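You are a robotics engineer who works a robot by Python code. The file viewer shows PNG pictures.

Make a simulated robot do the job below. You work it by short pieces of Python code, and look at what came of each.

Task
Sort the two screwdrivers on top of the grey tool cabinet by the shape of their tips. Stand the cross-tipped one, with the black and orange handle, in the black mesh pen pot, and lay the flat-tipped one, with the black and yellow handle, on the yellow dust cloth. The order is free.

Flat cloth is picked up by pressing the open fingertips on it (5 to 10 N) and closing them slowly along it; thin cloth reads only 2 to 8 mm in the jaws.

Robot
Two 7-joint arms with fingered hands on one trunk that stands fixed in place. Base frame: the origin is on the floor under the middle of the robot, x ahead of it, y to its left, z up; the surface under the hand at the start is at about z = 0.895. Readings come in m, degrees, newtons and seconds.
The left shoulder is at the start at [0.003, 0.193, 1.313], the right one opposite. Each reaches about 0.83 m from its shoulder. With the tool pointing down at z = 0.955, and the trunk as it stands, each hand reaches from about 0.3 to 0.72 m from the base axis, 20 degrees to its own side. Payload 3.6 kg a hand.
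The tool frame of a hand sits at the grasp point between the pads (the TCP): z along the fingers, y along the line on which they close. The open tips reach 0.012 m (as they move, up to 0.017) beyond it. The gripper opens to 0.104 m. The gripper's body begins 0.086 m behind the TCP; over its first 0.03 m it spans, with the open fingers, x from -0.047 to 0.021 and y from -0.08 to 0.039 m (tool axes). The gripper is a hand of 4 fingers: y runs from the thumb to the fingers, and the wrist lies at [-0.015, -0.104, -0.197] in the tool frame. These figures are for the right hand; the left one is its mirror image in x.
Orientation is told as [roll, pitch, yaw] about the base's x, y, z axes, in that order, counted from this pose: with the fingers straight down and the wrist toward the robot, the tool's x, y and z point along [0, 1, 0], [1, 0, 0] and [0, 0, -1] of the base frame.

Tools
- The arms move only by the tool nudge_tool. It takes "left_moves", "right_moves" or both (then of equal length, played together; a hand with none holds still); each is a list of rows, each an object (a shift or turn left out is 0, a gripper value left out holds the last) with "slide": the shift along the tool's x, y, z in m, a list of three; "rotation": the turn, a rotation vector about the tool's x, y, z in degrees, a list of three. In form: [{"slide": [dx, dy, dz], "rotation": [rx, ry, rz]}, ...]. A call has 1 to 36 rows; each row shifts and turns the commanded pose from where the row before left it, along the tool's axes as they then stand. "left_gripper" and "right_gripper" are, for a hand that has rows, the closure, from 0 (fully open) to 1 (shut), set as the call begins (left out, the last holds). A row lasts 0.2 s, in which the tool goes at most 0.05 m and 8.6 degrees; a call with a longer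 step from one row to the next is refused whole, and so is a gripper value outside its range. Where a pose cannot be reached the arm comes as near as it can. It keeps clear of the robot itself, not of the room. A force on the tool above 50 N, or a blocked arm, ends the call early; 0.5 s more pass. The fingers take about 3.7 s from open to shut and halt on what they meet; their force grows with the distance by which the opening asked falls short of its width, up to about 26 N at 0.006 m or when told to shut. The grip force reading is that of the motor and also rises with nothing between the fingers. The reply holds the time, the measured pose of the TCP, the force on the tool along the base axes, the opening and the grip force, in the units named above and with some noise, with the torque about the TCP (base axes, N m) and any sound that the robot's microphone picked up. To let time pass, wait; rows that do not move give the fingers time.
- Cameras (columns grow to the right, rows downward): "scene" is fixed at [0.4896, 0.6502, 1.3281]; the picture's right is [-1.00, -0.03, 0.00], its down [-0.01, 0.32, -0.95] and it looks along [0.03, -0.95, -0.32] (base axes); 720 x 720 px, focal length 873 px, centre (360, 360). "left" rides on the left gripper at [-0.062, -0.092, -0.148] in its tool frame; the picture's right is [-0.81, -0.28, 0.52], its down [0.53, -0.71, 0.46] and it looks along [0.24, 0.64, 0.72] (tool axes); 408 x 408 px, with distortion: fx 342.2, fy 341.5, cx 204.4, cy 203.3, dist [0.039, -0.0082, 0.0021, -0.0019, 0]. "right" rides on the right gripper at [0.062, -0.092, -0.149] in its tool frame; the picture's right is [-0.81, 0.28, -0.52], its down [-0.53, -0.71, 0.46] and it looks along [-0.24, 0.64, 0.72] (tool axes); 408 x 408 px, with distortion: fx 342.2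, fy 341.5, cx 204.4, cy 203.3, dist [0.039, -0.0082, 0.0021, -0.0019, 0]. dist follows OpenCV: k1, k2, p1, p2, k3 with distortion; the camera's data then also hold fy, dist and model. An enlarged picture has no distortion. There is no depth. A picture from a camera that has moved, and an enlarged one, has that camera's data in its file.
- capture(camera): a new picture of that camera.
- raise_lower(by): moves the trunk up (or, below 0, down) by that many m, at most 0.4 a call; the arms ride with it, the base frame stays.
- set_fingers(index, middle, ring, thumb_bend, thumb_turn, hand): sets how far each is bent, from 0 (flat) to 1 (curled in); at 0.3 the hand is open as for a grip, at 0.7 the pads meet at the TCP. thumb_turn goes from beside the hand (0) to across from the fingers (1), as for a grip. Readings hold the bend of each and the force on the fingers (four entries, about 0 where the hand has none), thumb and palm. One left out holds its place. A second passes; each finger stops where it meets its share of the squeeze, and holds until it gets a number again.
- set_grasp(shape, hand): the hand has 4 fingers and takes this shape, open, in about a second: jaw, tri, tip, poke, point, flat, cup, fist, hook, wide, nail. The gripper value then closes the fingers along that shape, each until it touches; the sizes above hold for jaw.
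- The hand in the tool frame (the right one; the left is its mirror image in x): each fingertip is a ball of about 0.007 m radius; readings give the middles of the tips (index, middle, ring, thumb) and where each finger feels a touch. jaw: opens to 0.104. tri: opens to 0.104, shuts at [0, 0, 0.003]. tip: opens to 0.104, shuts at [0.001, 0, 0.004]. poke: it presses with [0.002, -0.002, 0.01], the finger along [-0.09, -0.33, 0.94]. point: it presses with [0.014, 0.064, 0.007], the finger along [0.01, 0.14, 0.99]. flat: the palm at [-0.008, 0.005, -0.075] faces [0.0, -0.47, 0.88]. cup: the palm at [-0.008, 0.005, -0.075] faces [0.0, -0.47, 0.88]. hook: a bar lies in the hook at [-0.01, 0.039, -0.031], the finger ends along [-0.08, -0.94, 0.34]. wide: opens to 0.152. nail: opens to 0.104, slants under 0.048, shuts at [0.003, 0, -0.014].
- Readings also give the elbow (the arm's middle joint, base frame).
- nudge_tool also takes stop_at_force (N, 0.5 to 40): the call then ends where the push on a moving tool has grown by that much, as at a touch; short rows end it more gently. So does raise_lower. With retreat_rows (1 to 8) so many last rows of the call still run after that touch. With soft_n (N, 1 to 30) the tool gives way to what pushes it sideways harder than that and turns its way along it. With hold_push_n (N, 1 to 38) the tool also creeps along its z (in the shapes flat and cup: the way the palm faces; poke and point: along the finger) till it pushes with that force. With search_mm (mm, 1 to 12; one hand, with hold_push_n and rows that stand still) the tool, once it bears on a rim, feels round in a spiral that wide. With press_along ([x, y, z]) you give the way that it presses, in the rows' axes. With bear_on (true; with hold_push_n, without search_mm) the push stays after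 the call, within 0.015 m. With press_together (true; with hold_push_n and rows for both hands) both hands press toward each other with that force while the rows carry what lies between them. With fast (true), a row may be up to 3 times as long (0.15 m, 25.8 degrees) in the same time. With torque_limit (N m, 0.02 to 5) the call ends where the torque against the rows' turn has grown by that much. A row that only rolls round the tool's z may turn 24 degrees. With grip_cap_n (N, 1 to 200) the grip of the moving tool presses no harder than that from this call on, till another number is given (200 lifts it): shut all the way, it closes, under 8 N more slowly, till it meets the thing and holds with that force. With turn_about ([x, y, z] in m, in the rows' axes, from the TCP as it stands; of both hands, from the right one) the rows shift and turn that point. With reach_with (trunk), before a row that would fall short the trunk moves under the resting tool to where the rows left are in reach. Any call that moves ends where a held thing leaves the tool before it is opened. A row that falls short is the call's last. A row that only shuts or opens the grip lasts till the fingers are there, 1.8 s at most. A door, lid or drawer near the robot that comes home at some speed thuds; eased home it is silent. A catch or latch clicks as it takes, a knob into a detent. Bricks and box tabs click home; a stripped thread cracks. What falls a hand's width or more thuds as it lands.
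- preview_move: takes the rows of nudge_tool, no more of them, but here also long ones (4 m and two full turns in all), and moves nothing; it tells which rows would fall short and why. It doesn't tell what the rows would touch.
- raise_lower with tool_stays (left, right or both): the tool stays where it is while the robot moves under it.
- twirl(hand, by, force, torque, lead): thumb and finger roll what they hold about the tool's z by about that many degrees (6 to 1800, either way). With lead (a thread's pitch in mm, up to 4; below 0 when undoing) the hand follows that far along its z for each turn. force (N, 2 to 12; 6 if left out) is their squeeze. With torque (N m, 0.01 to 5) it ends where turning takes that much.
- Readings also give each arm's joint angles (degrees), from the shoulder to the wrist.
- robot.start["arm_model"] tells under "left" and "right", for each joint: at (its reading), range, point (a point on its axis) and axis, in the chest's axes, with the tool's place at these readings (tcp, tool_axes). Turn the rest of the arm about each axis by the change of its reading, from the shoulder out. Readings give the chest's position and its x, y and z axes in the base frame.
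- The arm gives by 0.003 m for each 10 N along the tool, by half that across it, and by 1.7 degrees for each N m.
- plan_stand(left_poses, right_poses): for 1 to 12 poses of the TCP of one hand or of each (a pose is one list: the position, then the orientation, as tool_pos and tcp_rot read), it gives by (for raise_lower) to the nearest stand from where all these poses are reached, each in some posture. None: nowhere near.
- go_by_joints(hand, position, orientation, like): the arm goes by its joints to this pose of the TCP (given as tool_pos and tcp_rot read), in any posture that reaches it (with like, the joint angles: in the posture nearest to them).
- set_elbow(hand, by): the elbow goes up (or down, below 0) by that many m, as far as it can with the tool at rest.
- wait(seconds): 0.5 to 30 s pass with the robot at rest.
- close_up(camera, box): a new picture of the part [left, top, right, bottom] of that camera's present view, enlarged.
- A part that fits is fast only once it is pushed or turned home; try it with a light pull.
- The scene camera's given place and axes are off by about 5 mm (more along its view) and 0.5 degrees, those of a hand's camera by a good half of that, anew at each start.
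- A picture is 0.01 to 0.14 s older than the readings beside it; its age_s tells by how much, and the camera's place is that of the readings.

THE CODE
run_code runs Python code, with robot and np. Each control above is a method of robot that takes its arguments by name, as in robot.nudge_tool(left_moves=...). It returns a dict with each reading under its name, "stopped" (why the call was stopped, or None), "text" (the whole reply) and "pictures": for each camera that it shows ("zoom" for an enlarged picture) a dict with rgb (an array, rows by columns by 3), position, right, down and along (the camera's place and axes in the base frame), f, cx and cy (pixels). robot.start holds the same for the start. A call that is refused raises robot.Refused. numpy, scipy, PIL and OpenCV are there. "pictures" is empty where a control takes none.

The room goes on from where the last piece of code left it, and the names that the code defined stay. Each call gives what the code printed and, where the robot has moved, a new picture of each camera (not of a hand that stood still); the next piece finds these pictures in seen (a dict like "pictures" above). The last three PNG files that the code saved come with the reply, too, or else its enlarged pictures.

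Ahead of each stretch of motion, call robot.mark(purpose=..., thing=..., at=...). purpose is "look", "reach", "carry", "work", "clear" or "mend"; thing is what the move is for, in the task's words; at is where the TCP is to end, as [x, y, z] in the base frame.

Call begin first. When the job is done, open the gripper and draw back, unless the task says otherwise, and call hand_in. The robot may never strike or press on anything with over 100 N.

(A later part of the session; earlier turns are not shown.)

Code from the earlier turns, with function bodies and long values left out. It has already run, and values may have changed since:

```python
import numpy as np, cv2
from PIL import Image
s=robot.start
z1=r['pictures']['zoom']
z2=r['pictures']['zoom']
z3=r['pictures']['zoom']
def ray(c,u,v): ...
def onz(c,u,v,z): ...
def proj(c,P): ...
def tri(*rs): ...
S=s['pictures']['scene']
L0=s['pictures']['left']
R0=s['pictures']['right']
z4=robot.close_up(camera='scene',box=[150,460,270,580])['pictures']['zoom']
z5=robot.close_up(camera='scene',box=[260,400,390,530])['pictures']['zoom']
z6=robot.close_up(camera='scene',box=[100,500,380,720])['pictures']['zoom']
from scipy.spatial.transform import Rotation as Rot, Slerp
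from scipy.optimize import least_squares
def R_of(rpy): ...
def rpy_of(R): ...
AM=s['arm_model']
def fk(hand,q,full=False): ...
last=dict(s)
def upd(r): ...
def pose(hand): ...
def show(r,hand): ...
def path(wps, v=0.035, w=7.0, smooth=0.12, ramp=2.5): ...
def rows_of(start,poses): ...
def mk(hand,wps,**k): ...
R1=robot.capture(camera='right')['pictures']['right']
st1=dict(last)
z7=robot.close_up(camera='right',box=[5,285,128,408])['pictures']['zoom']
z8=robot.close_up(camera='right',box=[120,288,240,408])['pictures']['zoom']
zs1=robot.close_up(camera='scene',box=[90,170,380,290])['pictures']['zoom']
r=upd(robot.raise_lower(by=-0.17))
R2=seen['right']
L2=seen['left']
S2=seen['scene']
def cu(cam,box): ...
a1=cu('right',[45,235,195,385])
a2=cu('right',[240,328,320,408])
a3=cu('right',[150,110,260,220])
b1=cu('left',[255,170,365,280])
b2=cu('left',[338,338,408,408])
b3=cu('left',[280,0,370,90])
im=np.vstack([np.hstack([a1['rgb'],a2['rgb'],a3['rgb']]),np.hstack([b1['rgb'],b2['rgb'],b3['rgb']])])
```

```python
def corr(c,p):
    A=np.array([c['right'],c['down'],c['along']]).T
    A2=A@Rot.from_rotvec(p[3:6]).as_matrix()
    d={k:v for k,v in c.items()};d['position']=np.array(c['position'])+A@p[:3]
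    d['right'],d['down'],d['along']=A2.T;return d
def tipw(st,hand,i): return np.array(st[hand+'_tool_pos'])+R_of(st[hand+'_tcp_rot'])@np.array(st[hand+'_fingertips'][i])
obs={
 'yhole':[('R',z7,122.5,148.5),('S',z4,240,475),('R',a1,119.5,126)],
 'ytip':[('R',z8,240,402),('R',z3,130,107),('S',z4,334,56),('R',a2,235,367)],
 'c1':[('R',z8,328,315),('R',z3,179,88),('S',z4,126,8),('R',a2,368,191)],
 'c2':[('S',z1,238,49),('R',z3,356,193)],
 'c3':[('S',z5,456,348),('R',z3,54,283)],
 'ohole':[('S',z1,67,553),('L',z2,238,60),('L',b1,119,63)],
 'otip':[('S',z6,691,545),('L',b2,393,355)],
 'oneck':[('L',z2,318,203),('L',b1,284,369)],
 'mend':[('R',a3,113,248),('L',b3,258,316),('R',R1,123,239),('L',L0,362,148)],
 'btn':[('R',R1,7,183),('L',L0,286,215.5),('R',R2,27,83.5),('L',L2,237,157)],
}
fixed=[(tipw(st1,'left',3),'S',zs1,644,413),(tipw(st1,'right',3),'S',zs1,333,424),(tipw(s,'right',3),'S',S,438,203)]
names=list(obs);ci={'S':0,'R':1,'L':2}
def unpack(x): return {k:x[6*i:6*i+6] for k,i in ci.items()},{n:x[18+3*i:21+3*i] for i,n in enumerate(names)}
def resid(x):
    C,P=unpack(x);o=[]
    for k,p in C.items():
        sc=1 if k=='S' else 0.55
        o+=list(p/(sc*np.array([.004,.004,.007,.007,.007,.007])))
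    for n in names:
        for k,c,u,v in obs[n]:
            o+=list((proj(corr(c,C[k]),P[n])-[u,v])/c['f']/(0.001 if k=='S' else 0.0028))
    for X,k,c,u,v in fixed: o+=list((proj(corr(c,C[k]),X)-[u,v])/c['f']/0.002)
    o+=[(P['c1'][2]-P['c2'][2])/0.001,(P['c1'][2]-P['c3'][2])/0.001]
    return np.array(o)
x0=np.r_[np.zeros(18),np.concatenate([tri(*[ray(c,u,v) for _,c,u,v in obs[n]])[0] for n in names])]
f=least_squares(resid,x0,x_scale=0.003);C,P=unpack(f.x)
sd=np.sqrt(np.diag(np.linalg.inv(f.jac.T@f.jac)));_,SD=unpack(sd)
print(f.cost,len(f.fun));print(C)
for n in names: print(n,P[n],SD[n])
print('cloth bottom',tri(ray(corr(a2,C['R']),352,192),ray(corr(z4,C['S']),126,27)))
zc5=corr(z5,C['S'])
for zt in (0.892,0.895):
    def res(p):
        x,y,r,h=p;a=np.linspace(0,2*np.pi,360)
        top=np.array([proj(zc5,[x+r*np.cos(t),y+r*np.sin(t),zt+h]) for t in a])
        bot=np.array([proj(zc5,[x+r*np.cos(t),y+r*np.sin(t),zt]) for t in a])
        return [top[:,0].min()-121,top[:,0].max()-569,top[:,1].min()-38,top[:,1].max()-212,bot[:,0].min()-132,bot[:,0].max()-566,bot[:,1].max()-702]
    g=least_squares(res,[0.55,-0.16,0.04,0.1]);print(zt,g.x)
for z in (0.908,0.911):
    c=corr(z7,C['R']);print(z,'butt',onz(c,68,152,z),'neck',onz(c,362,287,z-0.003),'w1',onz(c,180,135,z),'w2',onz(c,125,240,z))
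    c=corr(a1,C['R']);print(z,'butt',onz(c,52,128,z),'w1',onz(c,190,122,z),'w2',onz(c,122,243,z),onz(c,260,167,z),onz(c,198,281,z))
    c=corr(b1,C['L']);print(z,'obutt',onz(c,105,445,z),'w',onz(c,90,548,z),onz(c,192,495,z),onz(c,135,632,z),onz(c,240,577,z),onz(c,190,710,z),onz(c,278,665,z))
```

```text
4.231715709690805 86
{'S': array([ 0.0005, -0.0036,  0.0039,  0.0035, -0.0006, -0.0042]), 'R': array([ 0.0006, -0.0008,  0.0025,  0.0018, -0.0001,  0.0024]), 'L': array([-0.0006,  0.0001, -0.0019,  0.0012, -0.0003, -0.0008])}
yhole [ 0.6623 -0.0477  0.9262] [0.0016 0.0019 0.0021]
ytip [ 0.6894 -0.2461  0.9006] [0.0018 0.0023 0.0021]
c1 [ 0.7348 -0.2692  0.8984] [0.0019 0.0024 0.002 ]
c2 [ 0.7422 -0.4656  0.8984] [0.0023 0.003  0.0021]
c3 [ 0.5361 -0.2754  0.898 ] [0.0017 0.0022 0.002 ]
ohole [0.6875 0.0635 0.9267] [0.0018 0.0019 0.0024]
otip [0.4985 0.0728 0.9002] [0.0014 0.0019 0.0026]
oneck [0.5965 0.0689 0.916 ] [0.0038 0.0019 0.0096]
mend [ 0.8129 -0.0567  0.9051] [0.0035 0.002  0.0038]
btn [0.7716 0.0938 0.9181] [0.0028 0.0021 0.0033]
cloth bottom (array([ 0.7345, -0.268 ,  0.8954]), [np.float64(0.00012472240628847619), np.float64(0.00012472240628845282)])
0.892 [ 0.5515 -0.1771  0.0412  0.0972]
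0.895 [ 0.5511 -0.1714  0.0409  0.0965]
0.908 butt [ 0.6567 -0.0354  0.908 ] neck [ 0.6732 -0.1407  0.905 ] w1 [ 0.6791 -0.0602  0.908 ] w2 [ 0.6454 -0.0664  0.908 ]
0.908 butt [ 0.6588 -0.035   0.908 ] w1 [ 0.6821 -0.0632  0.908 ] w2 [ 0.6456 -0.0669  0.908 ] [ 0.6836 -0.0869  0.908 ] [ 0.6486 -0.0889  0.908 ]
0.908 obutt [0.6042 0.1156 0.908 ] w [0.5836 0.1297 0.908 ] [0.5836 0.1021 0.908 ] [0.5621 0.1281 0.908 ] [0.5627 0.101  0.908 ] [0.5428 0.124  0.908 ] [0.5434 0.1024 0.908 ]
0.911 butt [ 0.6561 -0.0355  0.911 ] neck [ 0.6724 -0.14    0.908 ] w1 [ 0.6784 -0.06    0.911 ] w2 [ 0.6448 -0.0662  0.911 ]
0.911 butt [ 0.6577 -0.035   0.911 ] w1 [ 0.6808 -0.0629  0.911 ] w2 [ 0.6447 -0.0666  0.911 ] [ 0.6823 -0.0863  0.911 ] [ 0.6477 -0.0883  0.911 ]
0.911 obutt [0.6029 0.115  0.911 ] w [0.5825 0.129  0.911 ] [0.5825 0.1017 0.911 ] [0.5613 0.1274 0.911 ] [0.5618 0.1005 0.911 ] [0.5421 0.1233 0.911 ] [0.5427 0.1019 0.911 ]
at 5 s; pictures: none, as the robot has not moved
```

```python
POT=np.array([0.551,-0.171]);ZT=0.895
def chest(st=None):
    st=st or last;return np.array(st['chest position']),np.array(st['chest axes']).T
def fkw(hand,q,ch):
    P,R,pts,axs=fk(hand,q,True);c,A=ch
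    return A@P+c,A@R,pts@A.T+c,axs@A.T
def spheres(hand,q,ch):
    P,R,pts,axs=fkw(hand,q,ch);w=pts[5];d=pts[4]-w;d/=np.linalg.norm(d)
    sp=[(w,0.04,'wrist')]+[(w+d*a,r,'fore') for a,r in ((0.08,0.055),(0.11,0.063),(0.135,0.06),(0.19,0.04),(0.23,0.045))]+[(pts[3],0.055,'elbow')]
    f=R@np.array([0,0.602,0.7986]);sp+=[(w+f*0.06,0.033,'flange'),(w+f*0.09,0.033,'flange'),(w+f*0.13,0.033,'palm')]
    sg=1 if hand=='right' else -1
    sp+=[(P+R@np.array([0.062*sg,-0.092,-0.149]),0.025,'cam'),(P+R@np.array([0,-0.035,-0.07]),0.018,'thumb')]
    return sp
def draw(c,sps,name):
    im=c['rgb'].copy()
    for X,r,_ in sps:
        uv=proj(c,X);dd=(X-c['position'])@c['along'];cv2.circle(im,tuple(int(a) for a in uv),int(r/dd*c['f']),(0,255,0),1)
    Image.fromarray(im).save(name)
draw(corr(S2,C['S']),spheres('left',last['left_joint angles'],chest())+spheres('right',last['right_joint angles'],chest()),'o.png')
def ik(hand,P,R,q0,ch,ez=None,it=60):
    q=np.array(q0,float);lo,hi=np.array(AM[hand]['range']).T
    for _ in range(it):
        p,r,pts,axs=fkw(hand,q,ch)
        e=np.r_[P-p,0.3*Rot.from_matrix(R@r.T).as_rotvec()]
        J=np.r_[np.cross(axs,p-pts).T,0.3*axs.T]
        if ez is not None:
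            j=np.cross(axs,pts[3]-pts)[:,2];j[3:]=0;J=np.r_[J,0.3*j[None]];e=np.r_[e,0.3*(ez-pts[3][2])]
        if np.linalg.norm(e)<1e-4:break
        dq=np.degrees(J.T@np.linalg.solve(J@J.T+1e-4*np.eye(len(e)),e));dq*=min(1,15/np.abs(dq).max())
        q=np.clip(q+dq,lo,hi)
    return q,np.linalg.norm(e[:6])
def d_pot(X):
    dr=max(0,np.linalg.norm(X[:2]-POT)-0.041);dz=max(0,X[2]-0.992);return np.hypot(dr,dz)
def d_box(X,lo,hi): return np.linalg.norm(np.maximum(0,np.maximum(np.array(lo)-X,X-np.array(hi))))
OBS={'pot':d_pot,'bin':lambda X:d_box(X,[0.50,0.148,0.8],[0.725,0.30,0.975]),'cab':lambda X:d_box(X,[0.48,-0.5,0],[1,0.5,0.895]),'fan':lambda X:d_box(X,[0.80,-0.5,0.8],[1,-0.3,1.16])}
def clear(hand,q,ch):
    sp=spheres(hand,q,ch);return {k:min((round(float(f(X)-r),3),n) for X,r,n in sp) for k,f in OBS.items()}
Gy=np.array([0.665,-0.087,0.910]);Ry=R_of([0,0,8.5])
for ez in (None,1.0,1.04,1.08,1.12):
    q,e=ik('right',Gy,Ry,last['right_joint angles'],chest(),ez);print(ez,q.round(0),round(e,4),fkw('right',q,chest())[2][3],clear('right',q,chest()))
pv=robot.preview_move(right_moves=mk('right',[(Gy,Ry)]));print({k:v for k,v in pv.items() if k!='pictures'})
```

```text
None [ 82.   7. -24.  81.  17. -90.  15.] 0.0 [ 0.3367 -0.2203  0.9605] {'pot': (-0.005, 'fore'), 'bin': (0.18, 'cam'), 'cab': (0.067, 'thumb'), 'fan': (0.218, 'palm')}
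1.0 [ 90.  19. -44.  81.  34. -83.  29.] 0.0 [ 0.3473 -0.2764  0.9998] {'pot': (0.009, 'fore'), 'bin': (0.18, 'cam'), 'cab': (0.067, 'thumb'), 'fan': (0.218, 'palm')}
1.04 [ 99.  26. -60.  81.  44. -76.  38.] 0.0 [ 0.3537 -0.3045  1.0398] {'pot': (0.025, 'fore'), 'bin': (0.18, 'cam'), 'cab': (0.067, 'thumb'), 'fan': (0.218, 'palm')}
1.08 [109.  29. -76.  81.  53. -69.  45.] 0.0 [ 0.358  -0.3188  1.0799] {'pot': (0.033, 'flange'), 'bin': (0.18, 'cam'), 'cab': (0.067, 'thumb'), 'fan': (0.218, 'palm')}
1.12 [118.  30. -91.  81.  61. -62.  50.] 0.0 [ 0.3607 -0.323   1.1198] {'pot': (0.033, 'flange'), 'bin': (0.18, 'cam'), 'cab': (0.067, 'thumb'), 'fan': (0.218, 'palm')}
{'stopped': None, 'text': 'every row is in reach\nright fingertips at the last pose, as now bent (base frame): [[0.701, -0.076, 0.904], [0.703, -0.092, 0.904], [0.707, -0.108, 0.908], [0.628, -0.093, 0.905]]', 'every row is in reach': '', 'right fingertips at the last pose, as now bent (base frame)': [[0.701, -0.076, 0.904], [0.703, -0.092, 0.904], [0.707, -0.108, 0.908], [0.628, -0.093, 0.905]]}
at 5 s; pictures: scene, o.png
```

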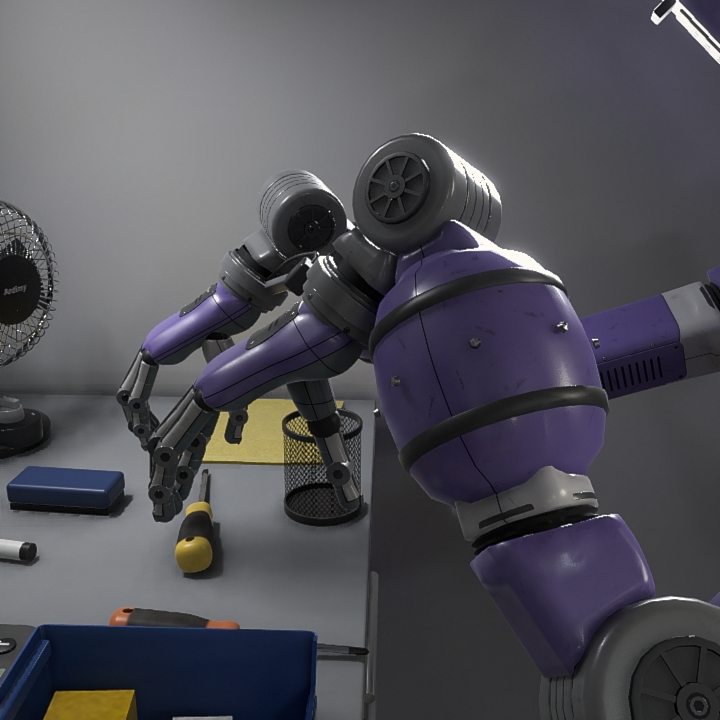

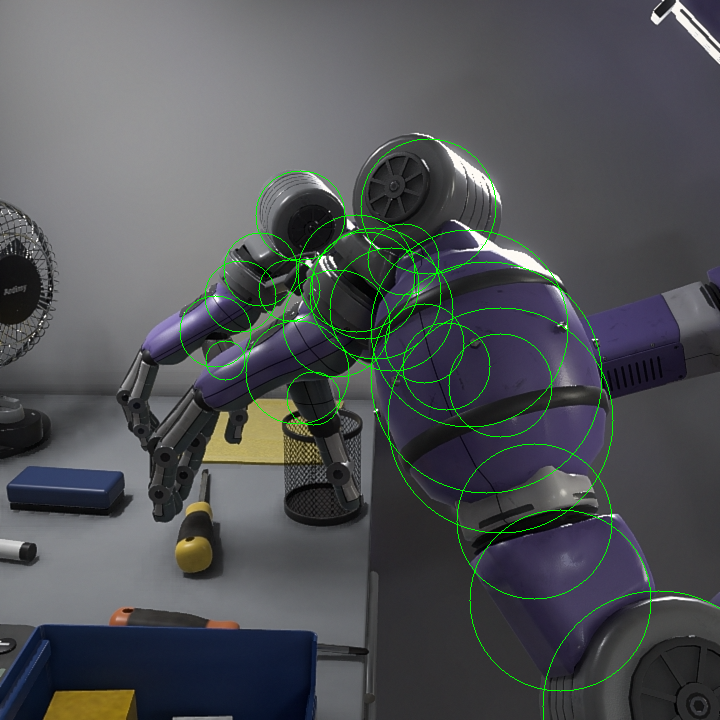

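```python
robot.mark(purpose='reach',thing='flat-tipped screwdriver with the black and yellow handle',at=[0.665,-0.087,0.910])
r=upd(robot.set_elbow(hand='right',by=0.14));show(r,'right')
if r['right_elbow'][2]>1.1:
    r=upd(robot.nudge_tool(right_moves=mk('right',[(Gy+[0,0,0.035],Ry)],v=0.025,ramp=1.5)));show(r,'right')
    print(clear('right',last['right_joint angles'],chest()))
    q,e=ik('right',Gy,Ry,last['right_joint angles'],chest());print(clear('right',q,chest()))
```

```text
stopped: None | t 7.4
   tool_pos [0.6656, -0.088, 1.0116]
   tcp_rot [0.0, 0.0, 7.8]
   ft_force [-0.6, 0.0, 0.6]
   ft_torque [-0.02, 0.01, 0.0]
   opening 0.0599
   grasp_force 0.0
   finger forces [0.1, 0.0, 0.1, 0.0, 0.1, 0.1]
   fingertips [[0.0057, 0.0369, 0.0037], [-0.0112, 0.0369, 0.0037], [-0.0278, 0.0384, 0.0001], [-0.0007, -0.0376, 0.0031]]
   joint angles [125.9, 29.0, -83.4, 79.4, 67.3, -72.7, 44.9]
   elbow [0.3632, -0.3193, 1.1607]
  chest [0.0601, -0.0003, 1.1411] [[0.8585, 0.0, -0.5128], [0.0001, 1.0, 0.0], [0.5128, -0.0001, 0.8585]] [-0.366, 0.17]
stopped: None | t 8.8
   tool_pos [0.6652, -0.0868, 0.9456]
   tcp_rot [0.1, 0.0, 8.9]
   ft_force [1.0, -0.5, -0.6]
   ft_torque [-0.02, -0.01, 0.01]
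   opening 0.0599
   grasp_force 0.1
   finger forces [0.0, 0.0, 0.0, 0.0, 0.0, 0.0]
   fingertips [[0.0057, 0.0369, 0.0037], [-0.0112, 0.0369, 0.0037], [-0.0278, 0.0384, 0.0001], [-0.0007, -0.0376, 0.0031]]
   joint angles [119.0, 30.0, -85.9, 81.1, 62.0, -66.2, 47.1]
   elbow [0.3593, -0.322, 1.1286]
  chest [0.0588, 0.0007, 1.1438] [[0.8606, 0.0, -0.5093], [0.0, 1.0, 0.0], [0.5093, 0.0, 0.8606]] [-0.366, 0.17]
{'pot': (0.051, 'palm'), 'bin': (0.197, 'cam'), 'cab': (0.102, 'thumb'), 'fan': (0.218, 'palm')}
{'pot': (0.033, 'flange'), 'bin': (0.18, 'cam'), 'cab': (0.067, 'thumb'), 'fan': (0.218, 'palm')}
at 9 s; pictures: scene, right
```

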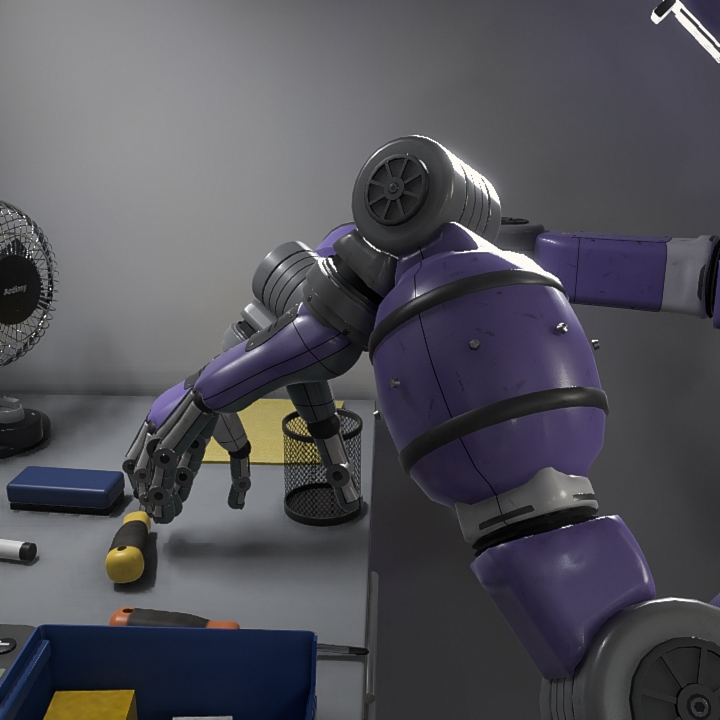

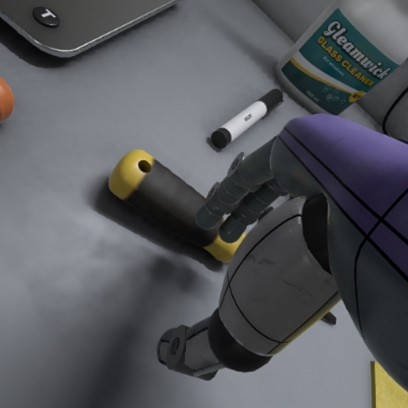

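```python
R3=seen['right'];S3=seen['scene']
c1=cu('right',[95,135,255,295]);c2=cu('right',[300,290,408,398]);c3=cu('scene',[70,470,190,590]);L3=robot.capture(camera='left')['pictures']['left']
Image.fromarray(np.hstack([c1['rgb'],c2['rgb'],L3['rgb']])).save('m1.png');Image.fromarray(c3['rgb']).save('m2.png')
```

```text
at 9 s; pictures: m1.png, m2.png
```

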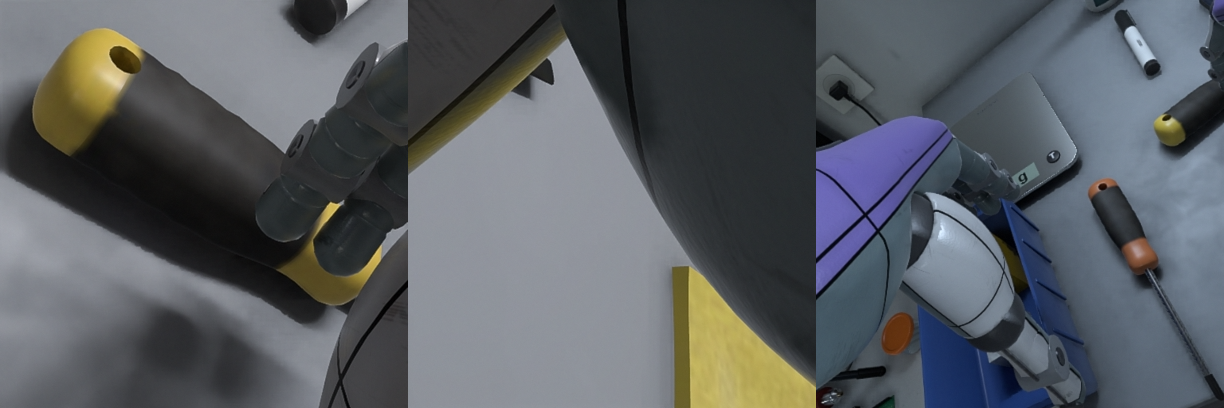

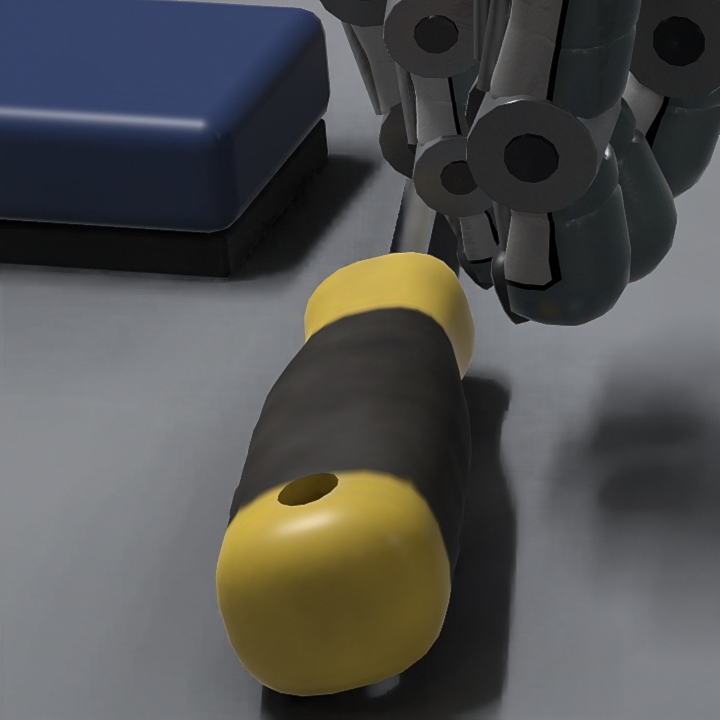

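```python
cr=corr(c1,C['R']);cs=corr(c3,C['S'])
H=tri(ray(cr,125,60),ray(cs,307,489),ray(corr(L3,C['L']),351.5,120));print('hole',H)
T=onz(corr(c2,C['R']),143,72,0.9006);print('tip',T, np.linalg.norm(H[0]-T), np.linalg.norm(P['yhole']-P['ytip']))
print('cloth',onz(corr(c2,C['R']),281,267,0.8984))
B=onz(cr,55,70,0.911);print('butt',B,np.degrees(np.arctan2((T-B)[0],-(T-B)[1])))
for a,b in (((180,75),(105,176)),((245,120),(175,222))):
    p1,p2=onz(cr,*a,0.910),onz(cr,*b,0.910);print(p1,p2,(p1+p2)/2)
print('scene butt',onz(cs,217,580,0.911),onz(cs,451,580,0.911),'neck',onz(cs,305,325,0.907),onz(cs,474,325,0.907))
print('eraser',onz(cs,228,276,0.895),onz(cs,328,160,0.895))
```

```text
hole (array([ 0.7176, -0.0236,  0.9254]), [np.float64(0.0006154274306459382), np.float64(0.0015304518334014934), np.float64(0.0020170187789515788)])
tip [ 0.75   -0.221   0.9006] 0.20155838624415487 0.20188808118878956
cloth [ 0.7337 -0.2692  0.8984]
butt [ 0.7129 -0.0116  0.911 ] 10.04480531720431
[ 0.7412 -0.0366  0.91  ] [ 0.6974 -0.0389  0.91  ] [ 0.7193 -0.0377  0.91  ]
[ 0.7442 -0.0592  0.91  ] [ 0.7  -0.06  0.91] [ 0.7221 -0.0596  0.91  ]
scene butt [ 0.7333 -0.0239  0.911 ] [ 0.6988 -0.0251  0.911 ] neck [ 0.7448 -0.1069  0.907 ] [ 0.7173 -0.1079  0.907 ]
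eraser [ 0.7701 -0.1445  0.895 ] [ 0.7652 -0.1873  0.895 ]
at 9 s; pictures: none, as the robot has not moved
```

```python
Gy=np.array([0.721,-0.061,0.910]);Ry=R_of([0,0,10])
robot.mark(purpose='reach',thing='flat-tipped screwdriver with the black and yellow handle',at=[float(a) for a in Gy])
rows=mk('right',[([0.680,-0.080,0.956],R_of([0,0,9.2])),([0.716,-0.063,0.956],Ry),(Gy+[0,0,0.03],Ry)],v=0.02,ramp=1.5)
r=upd(robot.nudge_tool(right_moves=rows));show(r,'right')
print(clear('right',last['right_joint angles'],chest()))
```

```text
stopped: None | t 10.8
   tool_pos [0.7204, -0.0607, 0.9384]
   tcp_rot [0.0, 0.0, 9.9]
   ft_force [0.0, -0.2, 0.1]
   ft_torque [-0.01, -0.03, 0.02]
   opening 0.0599
   grasp_force 0.0
   finger forces [0.0, 0.1, 0.0, 0.0, 0.0, 0.1]
   fingertips [[0.0057, 0.0369, 0.0037], [-0.0112, 0.0369, 0.0037], [-0.0278, 0.0384, 0.0001], [-0.0007, -0.0376, 0.0031]]
   joint angles [117.9, 17.4, -84.0, 58.2, 64.6, -61.7, 35.4]
   elbow [0.3821, -0.2575, 1.1198]
  chest [0.0589, 0.0008, 1.1437] [[0.8606, 0.0, -0.5093], [0.0, 1.0, -0.0001], [0.5093, 0.0001, 0.8606]] [-0.366, 0.17]
{'pot': (0.074, 'fore'), 'bin': (0.172, 'cam'), 'cab': (0.095, 'thumb'), 'fan': (0.211, 'palm')}
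at 11 s; pictures: scene, right
```

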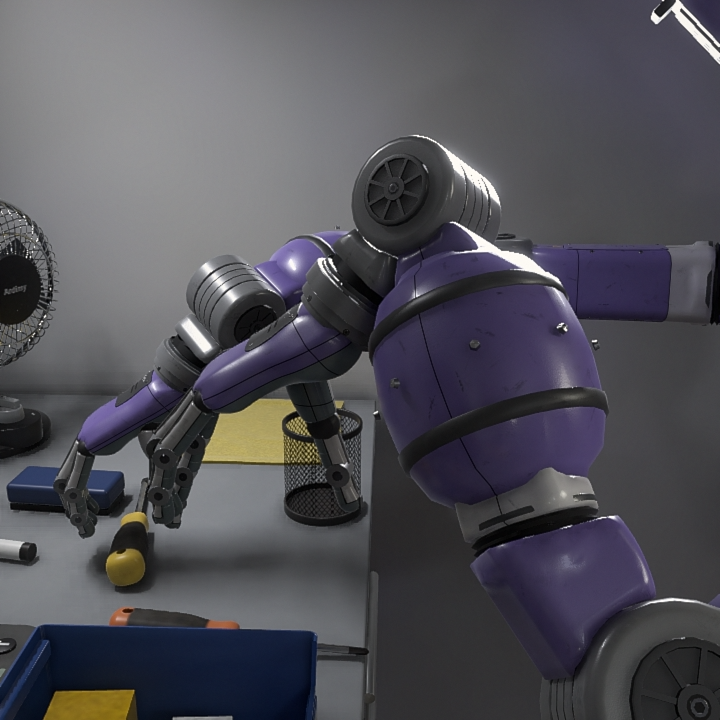

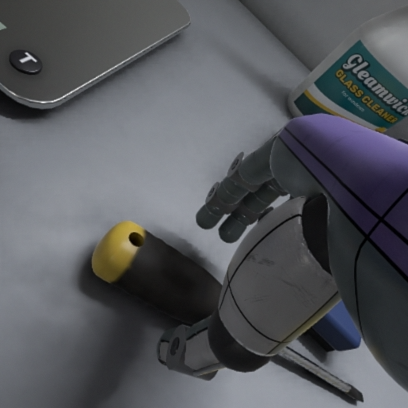

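```python
print(onz(corr(seen['right'],C['R']),136.5,239,0.926))
r=upd(robot.nudge_tool(right_moves=mk('right',[(Gy,Ry)],v=0.01,ramp=1),stop_at_force=6));show(r,'right')
if last['right_tool_pos'][2]<0.916:
    r=upd(robot.nudge_tool(right_moves=[{}],right_gripper=1.0,grip_cap_n=16));show(r,'right');print(r['text'])
```

```text
[ 0.7185 -0.0246  0.926 ]
stopped: None | t 12.3
   tool_pos [0.7202, -0.0602, 0.9097]
   tcp_rot [0.0, -0.1, 9.9]
   ft_force [-0.2, 0.7, -0.3]
   ft_torque [0.03, 0.03, 0.01]
   opening 0.0599
   grasp_force 0.1
   finger forces [0.1, 0.1, 0.1, 0.0, 0.0, 0.1]
   fingertips [[0.0057, 0.0369, 0.0037], [-0.0112, 0.0369, 0.0037], [-0.0278, 0.0384, 0.0001], [-0.0007, -0.0376, 0.0031]]
   joint angles [116.3, 17.5, -86.7, 58.1, 64.2, -58.3, 36.8]
   elbow [0.3793, -0.2563, 1.1135]
  chest [0.0596, -0.0002, 1.1435] [[0.8603, 0.0, -0.5098], [0.0, 1.0, 0.0], [0.5098, 0.0, 0.8603]] [-0.366, 0.17]
stopped: None | t 14.4
   tool_pos [0.7204, -0.0601, 0.91]
   tcp_rot [0.0, -0.1, 9.9]
   ft_force [0.9, 0.1, 0.5]
   ft_torque [-0.02, -0.01, 0.02]
   opening 0.025
   grasp_force 16.1
   finger forces [9.4, 4.4, 2.2, 0.1, 15.0, 0.0]
   fingertips [[0.0048, 0.0185, 0.0032], [-0.0113, 0.0184, 0.0028], [-0.0279, 0.0156, 0.0014], [0.0014, -0.0232, 0.0028]]
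   joint angles [116.3, 17.5, -86.6, 58.1, 64.2, -58.3, 36.8]
   elbow [0.3793, -0.2563, 1.1135]
  chest [0.0596, -0.0002, 1.1436] [[0.8603, 0.0, -0.5098], [0.0, 1.0, 0.0], [0.5098, 0.0, 0.8603]] [-0.366, 0.17]
clock: 14.4
left_tool_pos: [0.5701, 0.1178, 1.0574]
left_tcp_rot: [-0.3, -0.1, 0.1]
left_ft_force: [-0.4, 0.7, 0.0]
left_mean force: [0.08, 0.18, -0.09]
left_ft_torque: [0.02, -0.02, -0.02]
left_opening: 0.1037
left_grasp_force: 0.1
left_shape: jaw
left_bend: [0.3, 0.3, 0.3, 0.3, 0.97]
left_finger forces: [0.0, 0.0, 0.0, 0.0, 0.0, 0.1]
left_fingertips: [[-0.0067, 0.0581, 0.0028], [0.011, 0.0596, 0.0043], [0.0279, 0.0602, 0.0001], [0.0001, -0.0591, 0.0022]]
left_joint angles: [98.4, 23.3, -34.6, 105.2, 39.1, -115.1, 42.4]
left_elbow: [0.3574, 0.3027, 1.0435]
right_tool_pos: [0.7204, -0.0601, 0.91]
right_tcp_rot: [0.0, -0.1, 9.9]
right_ft_force: [0.9, 0.1, 0.5]
right_mean force: [0.41, 0.05, -0.05]
right_ft_torque: [-0.02, -0.01, 0.02]
right_opening: 0.025
right_grasp_force: 16.1
right_shape: jaw
right_bend: [0.62, 0.62, 0.63, 0.58, 1.0]
right_finger forces: [9.4, 4.4, 2.2, 0.1, 15.0, 0.0]
right_fingertips: [[0.0048, 0.0185, 0.0032], [-0.0113, 0.0184, 0.0028], [-0.0279, 0.0156, 0.0014], [0.0014, -0.0232, 0.0028]]
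right_touch: [[0.0056, 0.0138, 0.0036], [-0.0117, 0.0138, 0.0031], [-0.0271, 0.0112, -0.0002], [-0.0002, -0.0188, 0.0037]]
right_joint angles: [116.3, 17.5, -86.6, 58.1, 64.2, -58.3, 36.8]
right_elbow: [0.3793, -0.2563, 1.1135]
right joints allow a turn about the tool's z of: [60.0, -40.0]
trunk travel left (down, up): [-0.366, 0.17]
chest position: [0.0596, -0.0002, 1.1436]
chest axes: [[0.8603, 0.0, -0.5098], [0.0, 1.0, 0.0], [0.5098, 0.0, 0.8603]]
at 14 s; pictures: scene, right
```

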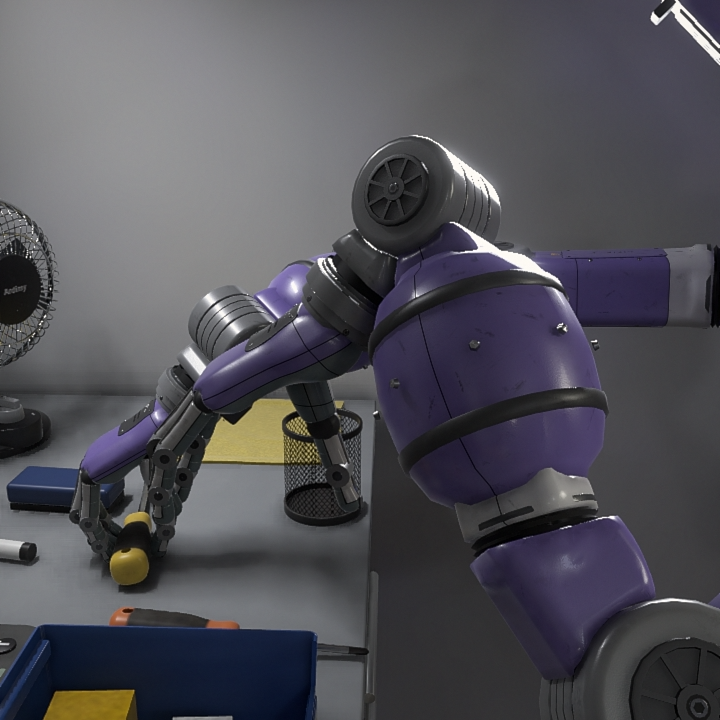

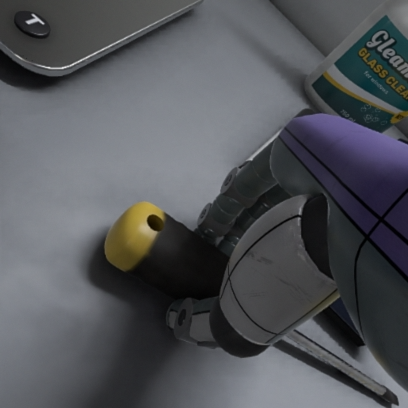

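```python
def simpath(hand,wps,q0=None,ch=None,st=None,verbose=True,**k):
    q=np.array(q0 if q0 is not None else last[hand+'_joint angles'],float);ch=ch or chest();st=st or pose(hand)
    for Pp,Rp in path([st]+[(np.array(p,float),R) for p,R in wps],**k):
        q,e=ik(hand,Pp,Rp,q,ch)
        if verbose: print(Pp.round(3),q.round(0),round(e,4),'el',fkw(hand,q,ch)[2][3].round(2),clear(hand,q,ch))
    return q
Ry2=R_of([0,0,41]);Py=np.array([0.609,-0.335,0.913])
wps=[([0.719,-0.063,0.975],Ry),([0.675,-0.22,0.985],R_of([0,0,27])),(Py+[0.003,0.008,0.06],Ry2),(Py+[0,0,0.025],Ry2)]
q=simpath('right',wps,v=0.03)
q,e=ik('right',Py,Ry2,q,chest());print(q,e,clear('right',q,chest()))
rows=mk('right',wps,v=0.03);print(len(rows),robot.preview_move(right_moves=rows)['text'])
```

```text
[ 0.72  -0.06   0.916] [117.  18. -86.  58.  64. -59.  37.] 0.0 el [ 0.38 -0.26  1.11] {'pot': (0.058, 'fore'), 'bin': (0.161, 'cam'), 'cab': (0.073, 'thumb'), 'fan': (0.21, 'palm')}
[ 0.72  -0.061  0.933] [118.  18. -86.  59.  65. -61.  36.] 0.0 el [ 0.38 -0.26  1.12] {'pot': (0.072, 'fore'), 'bin': (0.171, 'cam'), 'cab': (0.09, 'thumb'), 'fan': (0.21, 'palm')}
[ 0.719 -0.064  0.96 ] [121.  18. -85.  59.  67. -63.  35.] 0.0 el [ 0.38 -0.26  1.14] {'pot': (0.093, 'fore'), 'bin': (0.189, 'cam'), 'cab': (0.116, 'thumb'), 'fan': (0.207, 'palm')}
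[ 0.715 -0.079  0.974] [122.  21. -84.  62.  69. -64.  32.] 0.0 el [ 0.38 -0.28  1.14] {'pot': (0.105, 'fore'), 'bin': (0.212, 'cam'), 'cab': (0.131, 'thumb'), 'fan': (0.195, 'palm')}
[ 0.707 -0.105  0.978] [121.  26. -83.  65.  71. -64.  27.] 0.0 el [ 0.37 -0.3   1.14] {'pot': (0.091, 'thumb'), 'bin': (0.239, 'cam'), 'cab': (0.135, 'thumb'), 'fan': (0.175, 'palm')}
[ 0.7   -0.132  0.979] [121.  31. -82.  68.  74. -63.  22.] 0.0 el [ 0.36 -0.33  1.14] {'pot': (0.078, 'thumb'), 'bin': (0.268, 'cam'), 'cab': (0.136, 'thumb'), 'fan': (0.156, 'palm')}
[ 0.692 -0.16   0.981] [120.  35. -81.  70.  77. -63.  16.] 0.0 el [ 0.35 -0.35  1.14] {'pot': (0.071, 'thumb'), 'bin': (0.297, 'cam'), 'cab': (0.138, 'thumb'), 'fan': (0.14, 'palm')}
[ 0.684 -0.187  0.983] [120.  39. -79.  71.  81. -63.   9.] 0.0 el [ 0.34 -0.37  1.14] {'pot': (0.071, 'thumb'), 'bin': (0.327, 'cam'), 'cab': (0.14, 'thumb'), 'fan': (0.127, 'palm')}
[ 0.675 -0.215  0.984] [119.  43. -78.  72.  84. -63.   2.] 0.0 el [ 0.32 -0.38  1.13] {'pot': (0.075, 'thumb'), 'bin': (0.357, 'cam'), 'cab': (0.141, 'thumb'), 'fan': (0.121, 'palm')}
[ 0.663 -0.24   0.983] [118.  47. -77.  73.  88. -64.  -5.] 0.0 el [ 0.31 -0.4   1.13] {'pot': (0.081, 'thumb'), 'bin': (0.386, 'cam'), 'cab': (0.14, 'thumb'), 'fan': (0.123, 'palm')}
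[ 0.649 -0.265  0.98 ] [117.  51. -76.  74.  91. -64. -11.] 0.0 el [ 0.3  -0.42  1.13] {'pot': (0.09, 'thumb'), 'bin': (0.413, 'cam'), 'cab': (0.137, 'thumb'), 'fan': (0.132, 'palm')}
[ 0.634 -0.289  0.977] [116.  54. -74.  75.  95. -65. -18.] 0.0 el [ 0.28 -0.43  1.12] {'pot': (0.104, 'thumb'), 'bin': (0.441, 'cam'), 'cab': (0.134, 'thumb'), 'fan': (0.145, 'palm')}
[ 0.621 -0.313  0.973] [115.  57. -73.  74.  99. -66. -25.] 0.0 el [ 0.27 -0.44  1.12] {'pot': (0.12, 'thumb'), 'bin': (0.464, 'palm'), 'cab': (0.13, 'thumb'), 'fan': (0.157, 'palm')}
[ 0.612 -0.329  0.958] [112.  59. -73.  74. 101. -66. -30.] 0.0 el [ 0.26 -0.45  1.12] {'pot': (0.129, 'thumb'), 'bin': (0.478, 'palm'), 'cab': (0.115, 'thumb'), 'fan': (0.165, 'palm')}
[ 0.61  -0.334  0.943] [111.  60. -73.  74. 101. -64. -31.] 0.0 el [ 0.25 -0.45  1.11] {'pot': (0.13, 'palm'), 'bin': (0.481, 'palm'), 'cab': (0.1, 'thumb'), 'fan': (0.167, 'palm')}
[ 0.609 -0.335  0.938] [110.  60. -73.  74. 101. -64. -32.] 0.0 el [ 0.25 -0.45  1.11] {'pot': (0.129, 'palm'), 'bin': (0.482, 'palm'), 'cab': (0.095, 'thumb'), 'fan': (0.168, 'palm')}
[107.3367  60.2596 -73.6079  74.0543 101.5001 -60.6318 -32.9544] 5.9650951161277024e-06 {'pot': (0.125, 'palm'), 'bin': (0.479, 'cam'), 'cab': (0.07, 'thumb'), 'fan': (0.168, 'palm')}
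16 every row is in reach
right fingertips at the last pose, as now bent (base frame): [[0.62, -0.321, 0.934], [0.631, -0.333, 0.935], [0.64, -0.347, 0.937], [0.592, -0.35, 0.935]]
at 14 s; pictures: scene
```

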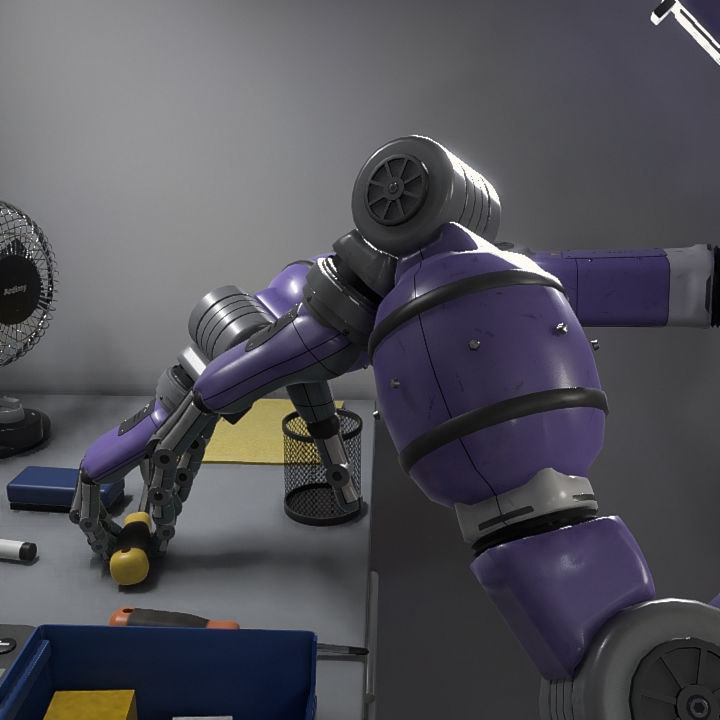

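```python
Image.fromarray(R0['rgb']).resize((1224,1224),Image.LANCZOS).save('m1.png')
w1=cu('scene',[320,360,440,480])
Image.fromarray(np.clip(w1['rgb'].astype(float)*1.8,0,255).astype('uint8')).save('m2.png')
```

```text
at 14 s; pictures: m1.png, m2.png
```

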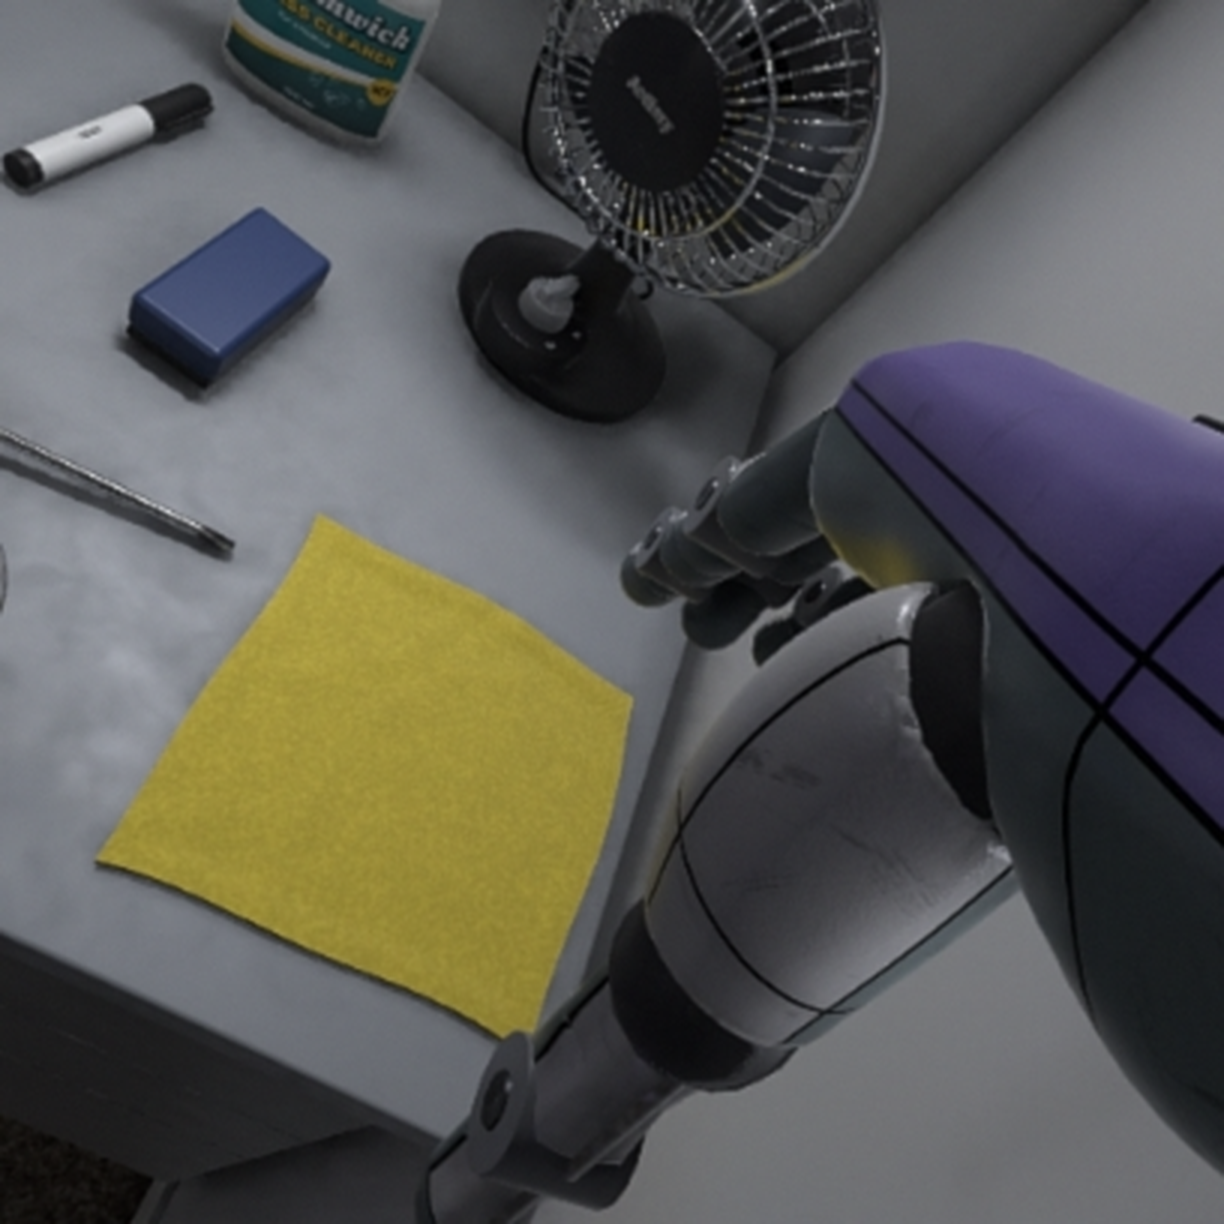

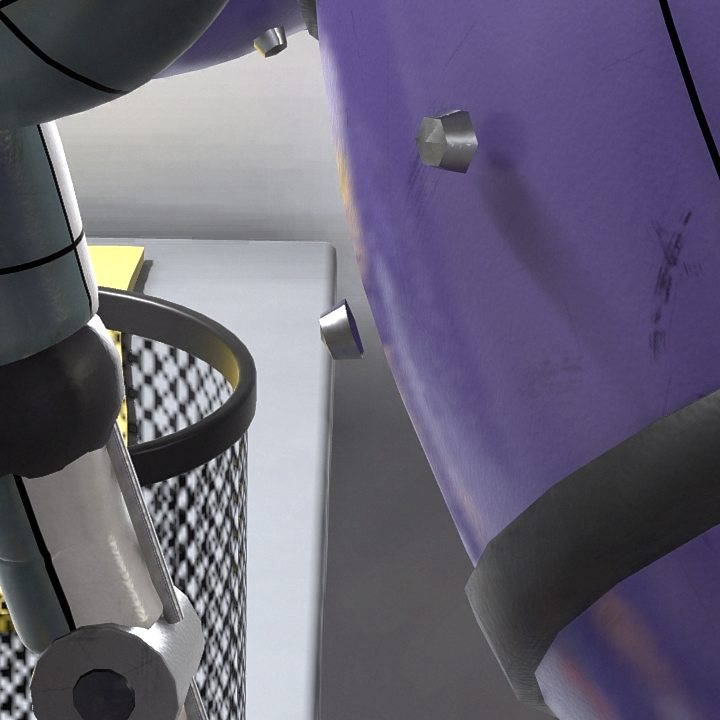

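```python
c=corr(R0,C['R'])
print('cab back right',onz(c,778/3,352/3,0.895),'right edge',onz(c,650/3,760/3,0.895),onz(c,590/3,960/3,0.895))
print('front edge',onz(c,0,930/3,0.895),onz(c,430/3,1145/3,0.895))
print('skirting floor',onz(c,152/3,1180/3,0),onz(c,132/3,1222/3,0),'skirting top',onz(c,178/3,1183/3,0.08))
o,d=ray(c,1148/3,0)
for x in (1.02,1.04,1.06,1.08):print('corner',o+d*(x-o[0])/d[0])
print('fan base',onz(c,480/3,360/3,0.9),onz(c,600/3,420/3,0.9),onz(c,500/3,232/3,0.9),'hub',tri(ray(c,650/3,103/3),ray(corr(S,C['S']),14,290)))
```

```text
cab back right [ 1.1291 -0.49    0.895 ] right edge [ 0.7151 -0.489   0.895 ] [ 0.5971 -0.4899  0.895 ]
front edge [ 0.5013 -0.2628  0.895 ] [ 0.4971 -0.4463  0.895 ]
skirting floor [ 0.5535 -0.486   0.    ] [ 0.5145 -0.4882  0.    ] skirting top [ 0.5503 -0.4988  0.08  ]
corner [ 1.02   -0.4677  1.2385]
corner [ 1.04   -0.4734  1.2354]
corner [ 1.06   -0.4792  1.2322]
corner [ 1.08   -0.485   1.2291]
fan base [ 0.9034 -0.2946  0.9   ] [ 0.9232 -0.3797  0.9   ] [ 1.0252 -0.2597  0.9   ] hub (array([ 0.9048, -0.2942,  1.0948]), [np.float64(0.0004548271756954675), np.float64(0.00045482717569578495)])
at 14 s; pictures: none, as the robot has not moved
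```

```python
OBS['wall']=lambda X:X[1]+0.498
OBS['fan']=lambda X:d_box(X,[0.86,-0.42,0.8],[1.1,-0.2,1.2])
for yw in (-30,-38):
    dv=np.array([np.sin(np.radians(yw)),-np.cos(np.radians(yw)),0])
    Ry2=R_of([0,0,yw]);Py=np.array([0.643,-0.372,0.913])-0.055*dv
    print('TCP',Py,'butt',Py-0.05*dv,'tip',Py+0.163*dv)
    wps=[([0.719,-0.063,0.975],Ry),([0.70,-0.20,0.985],R_of([0,0,(yw+10)/2])),(Py+[0.002,0.008,0.06],Ry2),(Py+[0,0,0.022],Ry2)]
    q=simpath('right',wps,v=0.03,verbose=(yw==-38))
    q,e=ik('right',Py,Ry2,q,chest());print(q,e,clear('right',q,chest()))
    print([clear('right',ik('right',Py,Ry2,q,chest(),ez)[0],chest()) for ez in (0.98,1.05,1.12)])
rows=mk('right',wps,v=0.03);print(len(rows),robot.preview_move(right_moves=rows)['text'])
```

```text
TCP [ 0.6705 -0.3244  0.913 ] butt [ 0.6955 -0.2811  0.913 ] tip [ 0.589  -0.4655  0.913 ]
[117.6287  47.5367 -89.4341  77.4214  54.8853 -70.71    66.35  ] 3.102544829023592e-06 {'pot': (0.06, 'cam'), 'bin': (0.358, 'cam'), 'cab': (0.07, 'thumb'), 'fan': (0.187, 'palm'), 'wall': (0.04, 'elbow')}
[{'pot': (0.06, 'cam'), 'bin': (0.358, 'cam'), 'cab': (0.07, 'thumb'), 'fan': (0.187, 'palm'), 'wall': (0.12, 'elbow')}, {'pot': (0.06, 'cam'), 'bin': (0.358, 'cam'), 'cab': (0.07, 'thumb'), 'fan': (0.187, 'palm'), 'wall': (0.056, 'elbow')}, {'pot': (0.06, 'cam'), 'bin': (0.358, 'cam'), 'cab': (0.07, 'thumb'), 'fan': (0.187, 'palm'), 'wall': (0.04, 'elbow')}]
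TCP [ 0.6769 -0.3287  0.913 ] butt [ 0.7076 -0.2893  0.913 ] tip [ 0.5765 -0.4571  0.913 ]
[ 0.72  -0.06   0.916] [117.  18. -86.  58.  64. -59.  37.] 0.0 el [ 0.38 -0.26  1.11] {'pot': (0.058, 'fore'), 'bin': (0.161, 'cam'), 'cab': (0.073, 'thumb'), 'fan': (0.17, 'palm'), 'wall': (0.184, 'elbow')}
[ 0.72  -0.061  0.933] [118.  18. -86.  59.  65. -61.  36.] 0.0 el [ 0.38 -0.26  1.12] {'pot': (0.072, 'fore'), 'bin': (0.171, 'cam'), 'cab': (0.09, 'thumb'), 'fan': (0.169, 'palm'), 'wall': (0.183, 'elbow')}
[ 0.719 -0.064  0.96 ] [121.  18. -85.  59.  67. -63.  35.] 0.0 el [ 0.38 -0.26  1.14] {'pot': (0.094, 'fore'), 'bin': (0.189, 'cam'), 'cab': (0.117, 'thumb'), 'fan': (0.168, 'palm'), 'wall': (0.181, 'elbow')}
[ 0.717 -0.08   0.975] [122.  20. -85.  61.  67. -65.  38.] 0.0 el [ 0.38 -0.27  1.14] {'pot': (0.106, 'fore'), 'bin': (0.207, 'cam'), 'cab': (0.132, 'thumb'), 'fan': (0.163, 'palm'), 'wall': (0.169, 'elbow')}
[ 0.713 -0.108  0.978] [123.  24. -85.  65.  65. -67.  43.] 0.0 el [ 0.37 -0.29  1.15] {'pot': (0.097, 'palm'), 'bin': (0.224, 'cam'), 'cab': (0.135, 'thumb'), 'fan': (0.156, 'palm'), 'wall': (0.15, 'elbow')}
[ 0.709 -0.136  0.98 ] [123.  27. -86.  68.  64. -69.  47.] 0.0 el [ 0.37 -0.31  1.15] {'pot': (0.087, 'thumb'), 'bin': (0.242, 'cam'), 'cab': (0.137, 'thumb'), 'fan': (0.152, 'palm'), 'wall': (0.133, 'elbow')}
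[ 0.705 -0.165  0.982] [124.  30. -86.  70.  63. -71.  51.] 0.0 el [ 0.36 -0.33  1.15] {'pot': (0.081, 'thumb'), 'bin': (0.261, 'cam'), 'cab': (0.139, 'thumb'), 'fan': (0.152, 'palm'), 'wall': (0.117, 'elbow')}
[ 0.701 -0.194  0.984] [124.  33. -87.  72.  62. -73.  54.] 0.0 el [ 0.35 -0.34  1.15] {'pot': (0.08, 'thumb'), 'bin': (0.28, 'cam'), 'cab': (0.141, 'thumb'), 'fan': (0.155, 'palm'), 'wall': (0.103, 'elbow')}
[ 0.696 -0.222  0.983] [124.  36. -87.  73.  60. -75.  58.] 0.0 el [ 0.35 -0.35  1.15] {'pot': (0.081, 'thumb'), 'bin': (0.298, 'cam'), 'cab': (0.14, 'thumb'), 'fan': (0.16, 'palm'), 'wall': (0.091, 'elbow')}
[ 0.691 -0.251  0.98 ] [124.  38. -87.  74.  59. -77.  62.] 0.0 el [ 0.34 -0.36  1.15] {'pot': (0.085, 'thumb'), 'bin': (0.316, 'cam'), 'cab': (0.137, 'thumb'), 'fan': (0.166, 'palm'), 'wall': (0.079, 'elbow')}
[ 0.686 -0.279  0.977] [124.  41. -88.  74.  58. -78.  65.] 0.0 el [ 0.33 -0.37  1.15] {'pot': (0.094, 'thumb'), 'bin': (0.336, 'cam'), 'cab': (0.134, 'thumb'), 'fan': (0.171, 'palm'), 'wall': (0.069, 'elbow')}
[ 0.681 -0.306  0.973] [124.  42. -88.  73.  57. -79.  68.] 0.0 el [ 0.33 -0.38  1.15] {'pot': (0.105, 'thumb'), 'bin': (0.355, 'cam'), 'cab': (0.13, 'thumb'), 'fan': (0.176, 'palm'), 'wall': (0.061, 'elbow')}
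[ 0.678 -0.323  0.957] [122.  44. -89.  73.  56. -79.  70.] 0.0 el [ 0.32 -0.39  1.14] {'pot': (0.105, 'cam'), 'bin': (0.363, 'cam'), 'cab': (0.114, 'thumb'), 'fan': (0.179, 'palm'), 'wall': (0.055, 'elbow')}
[ 0.677 -0.327  0.941] [121.  44. -89.  74.  55. -77.  71.] 0.0 el [ 0.32 -0.39  1.13] {'pot': (0.092, 'cam'), 'bin': (0.362, 'cam'), 'cab': (0.098, 'thumb'), 'fan': (0.18, 'palm'), 'wall': (0.053, 'elbow')}
[ 0.677 -0.329  0.935] [120.  45. -90.  74.  55. -77.  71.] 0.0 el [ 0.32 -0.39  1.13] {'pot': (0.087, 'cam'), 'bin': (0.362, 'cam'), 'cab': (0.092, 'thumb'), 'fan': (0.18, 'palm'), 'wall': (0.052, 'elbow')}
[118.1687  44.4368 -90.2174  73.4776  53.7373 -74.4916  72.7293] 3.4638147214230503e-06 {'pot': (0.07, 'cam'), 'bin': (0.356, 'cam'), 'cab': (0.07, 'thumb'), 'fan': (0.18, 'palm'), 'wall': (0.053, 'elbow')}
[{'pot': (0.047, 'fore'), 'bin': (0.356, 'cam'), 'cab': (0.07, 'thumb'), 'fan': (0.18, 'palm'), 'wall': (0.141, 'palm')}, {'pot': (0.07, 'cam'), 'bin': (0.356, 'cam'), 'cab': (0.07, 'thumb'), 'fan': (0.18, 'palm'), 'wall': (0.07, 'elbow')}, {'pot': (0.07, 'cam'), 'bin': (0.356, 'cam'), 'cab': (0.07, 'thumb'), 'fan': (0.18, 'palm'), 'wall': (0.053, 'elbow')}]
15 every row is in reach
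right fingertips at the last pose, as now bent (base frame): [[0.695, -0.337, 0.931], [0.685, -0.349, 0.932], [0.673, -0.361, 0.934], [0.66, -0.315, 0.932]]
at 14 s; pictures: scene
```

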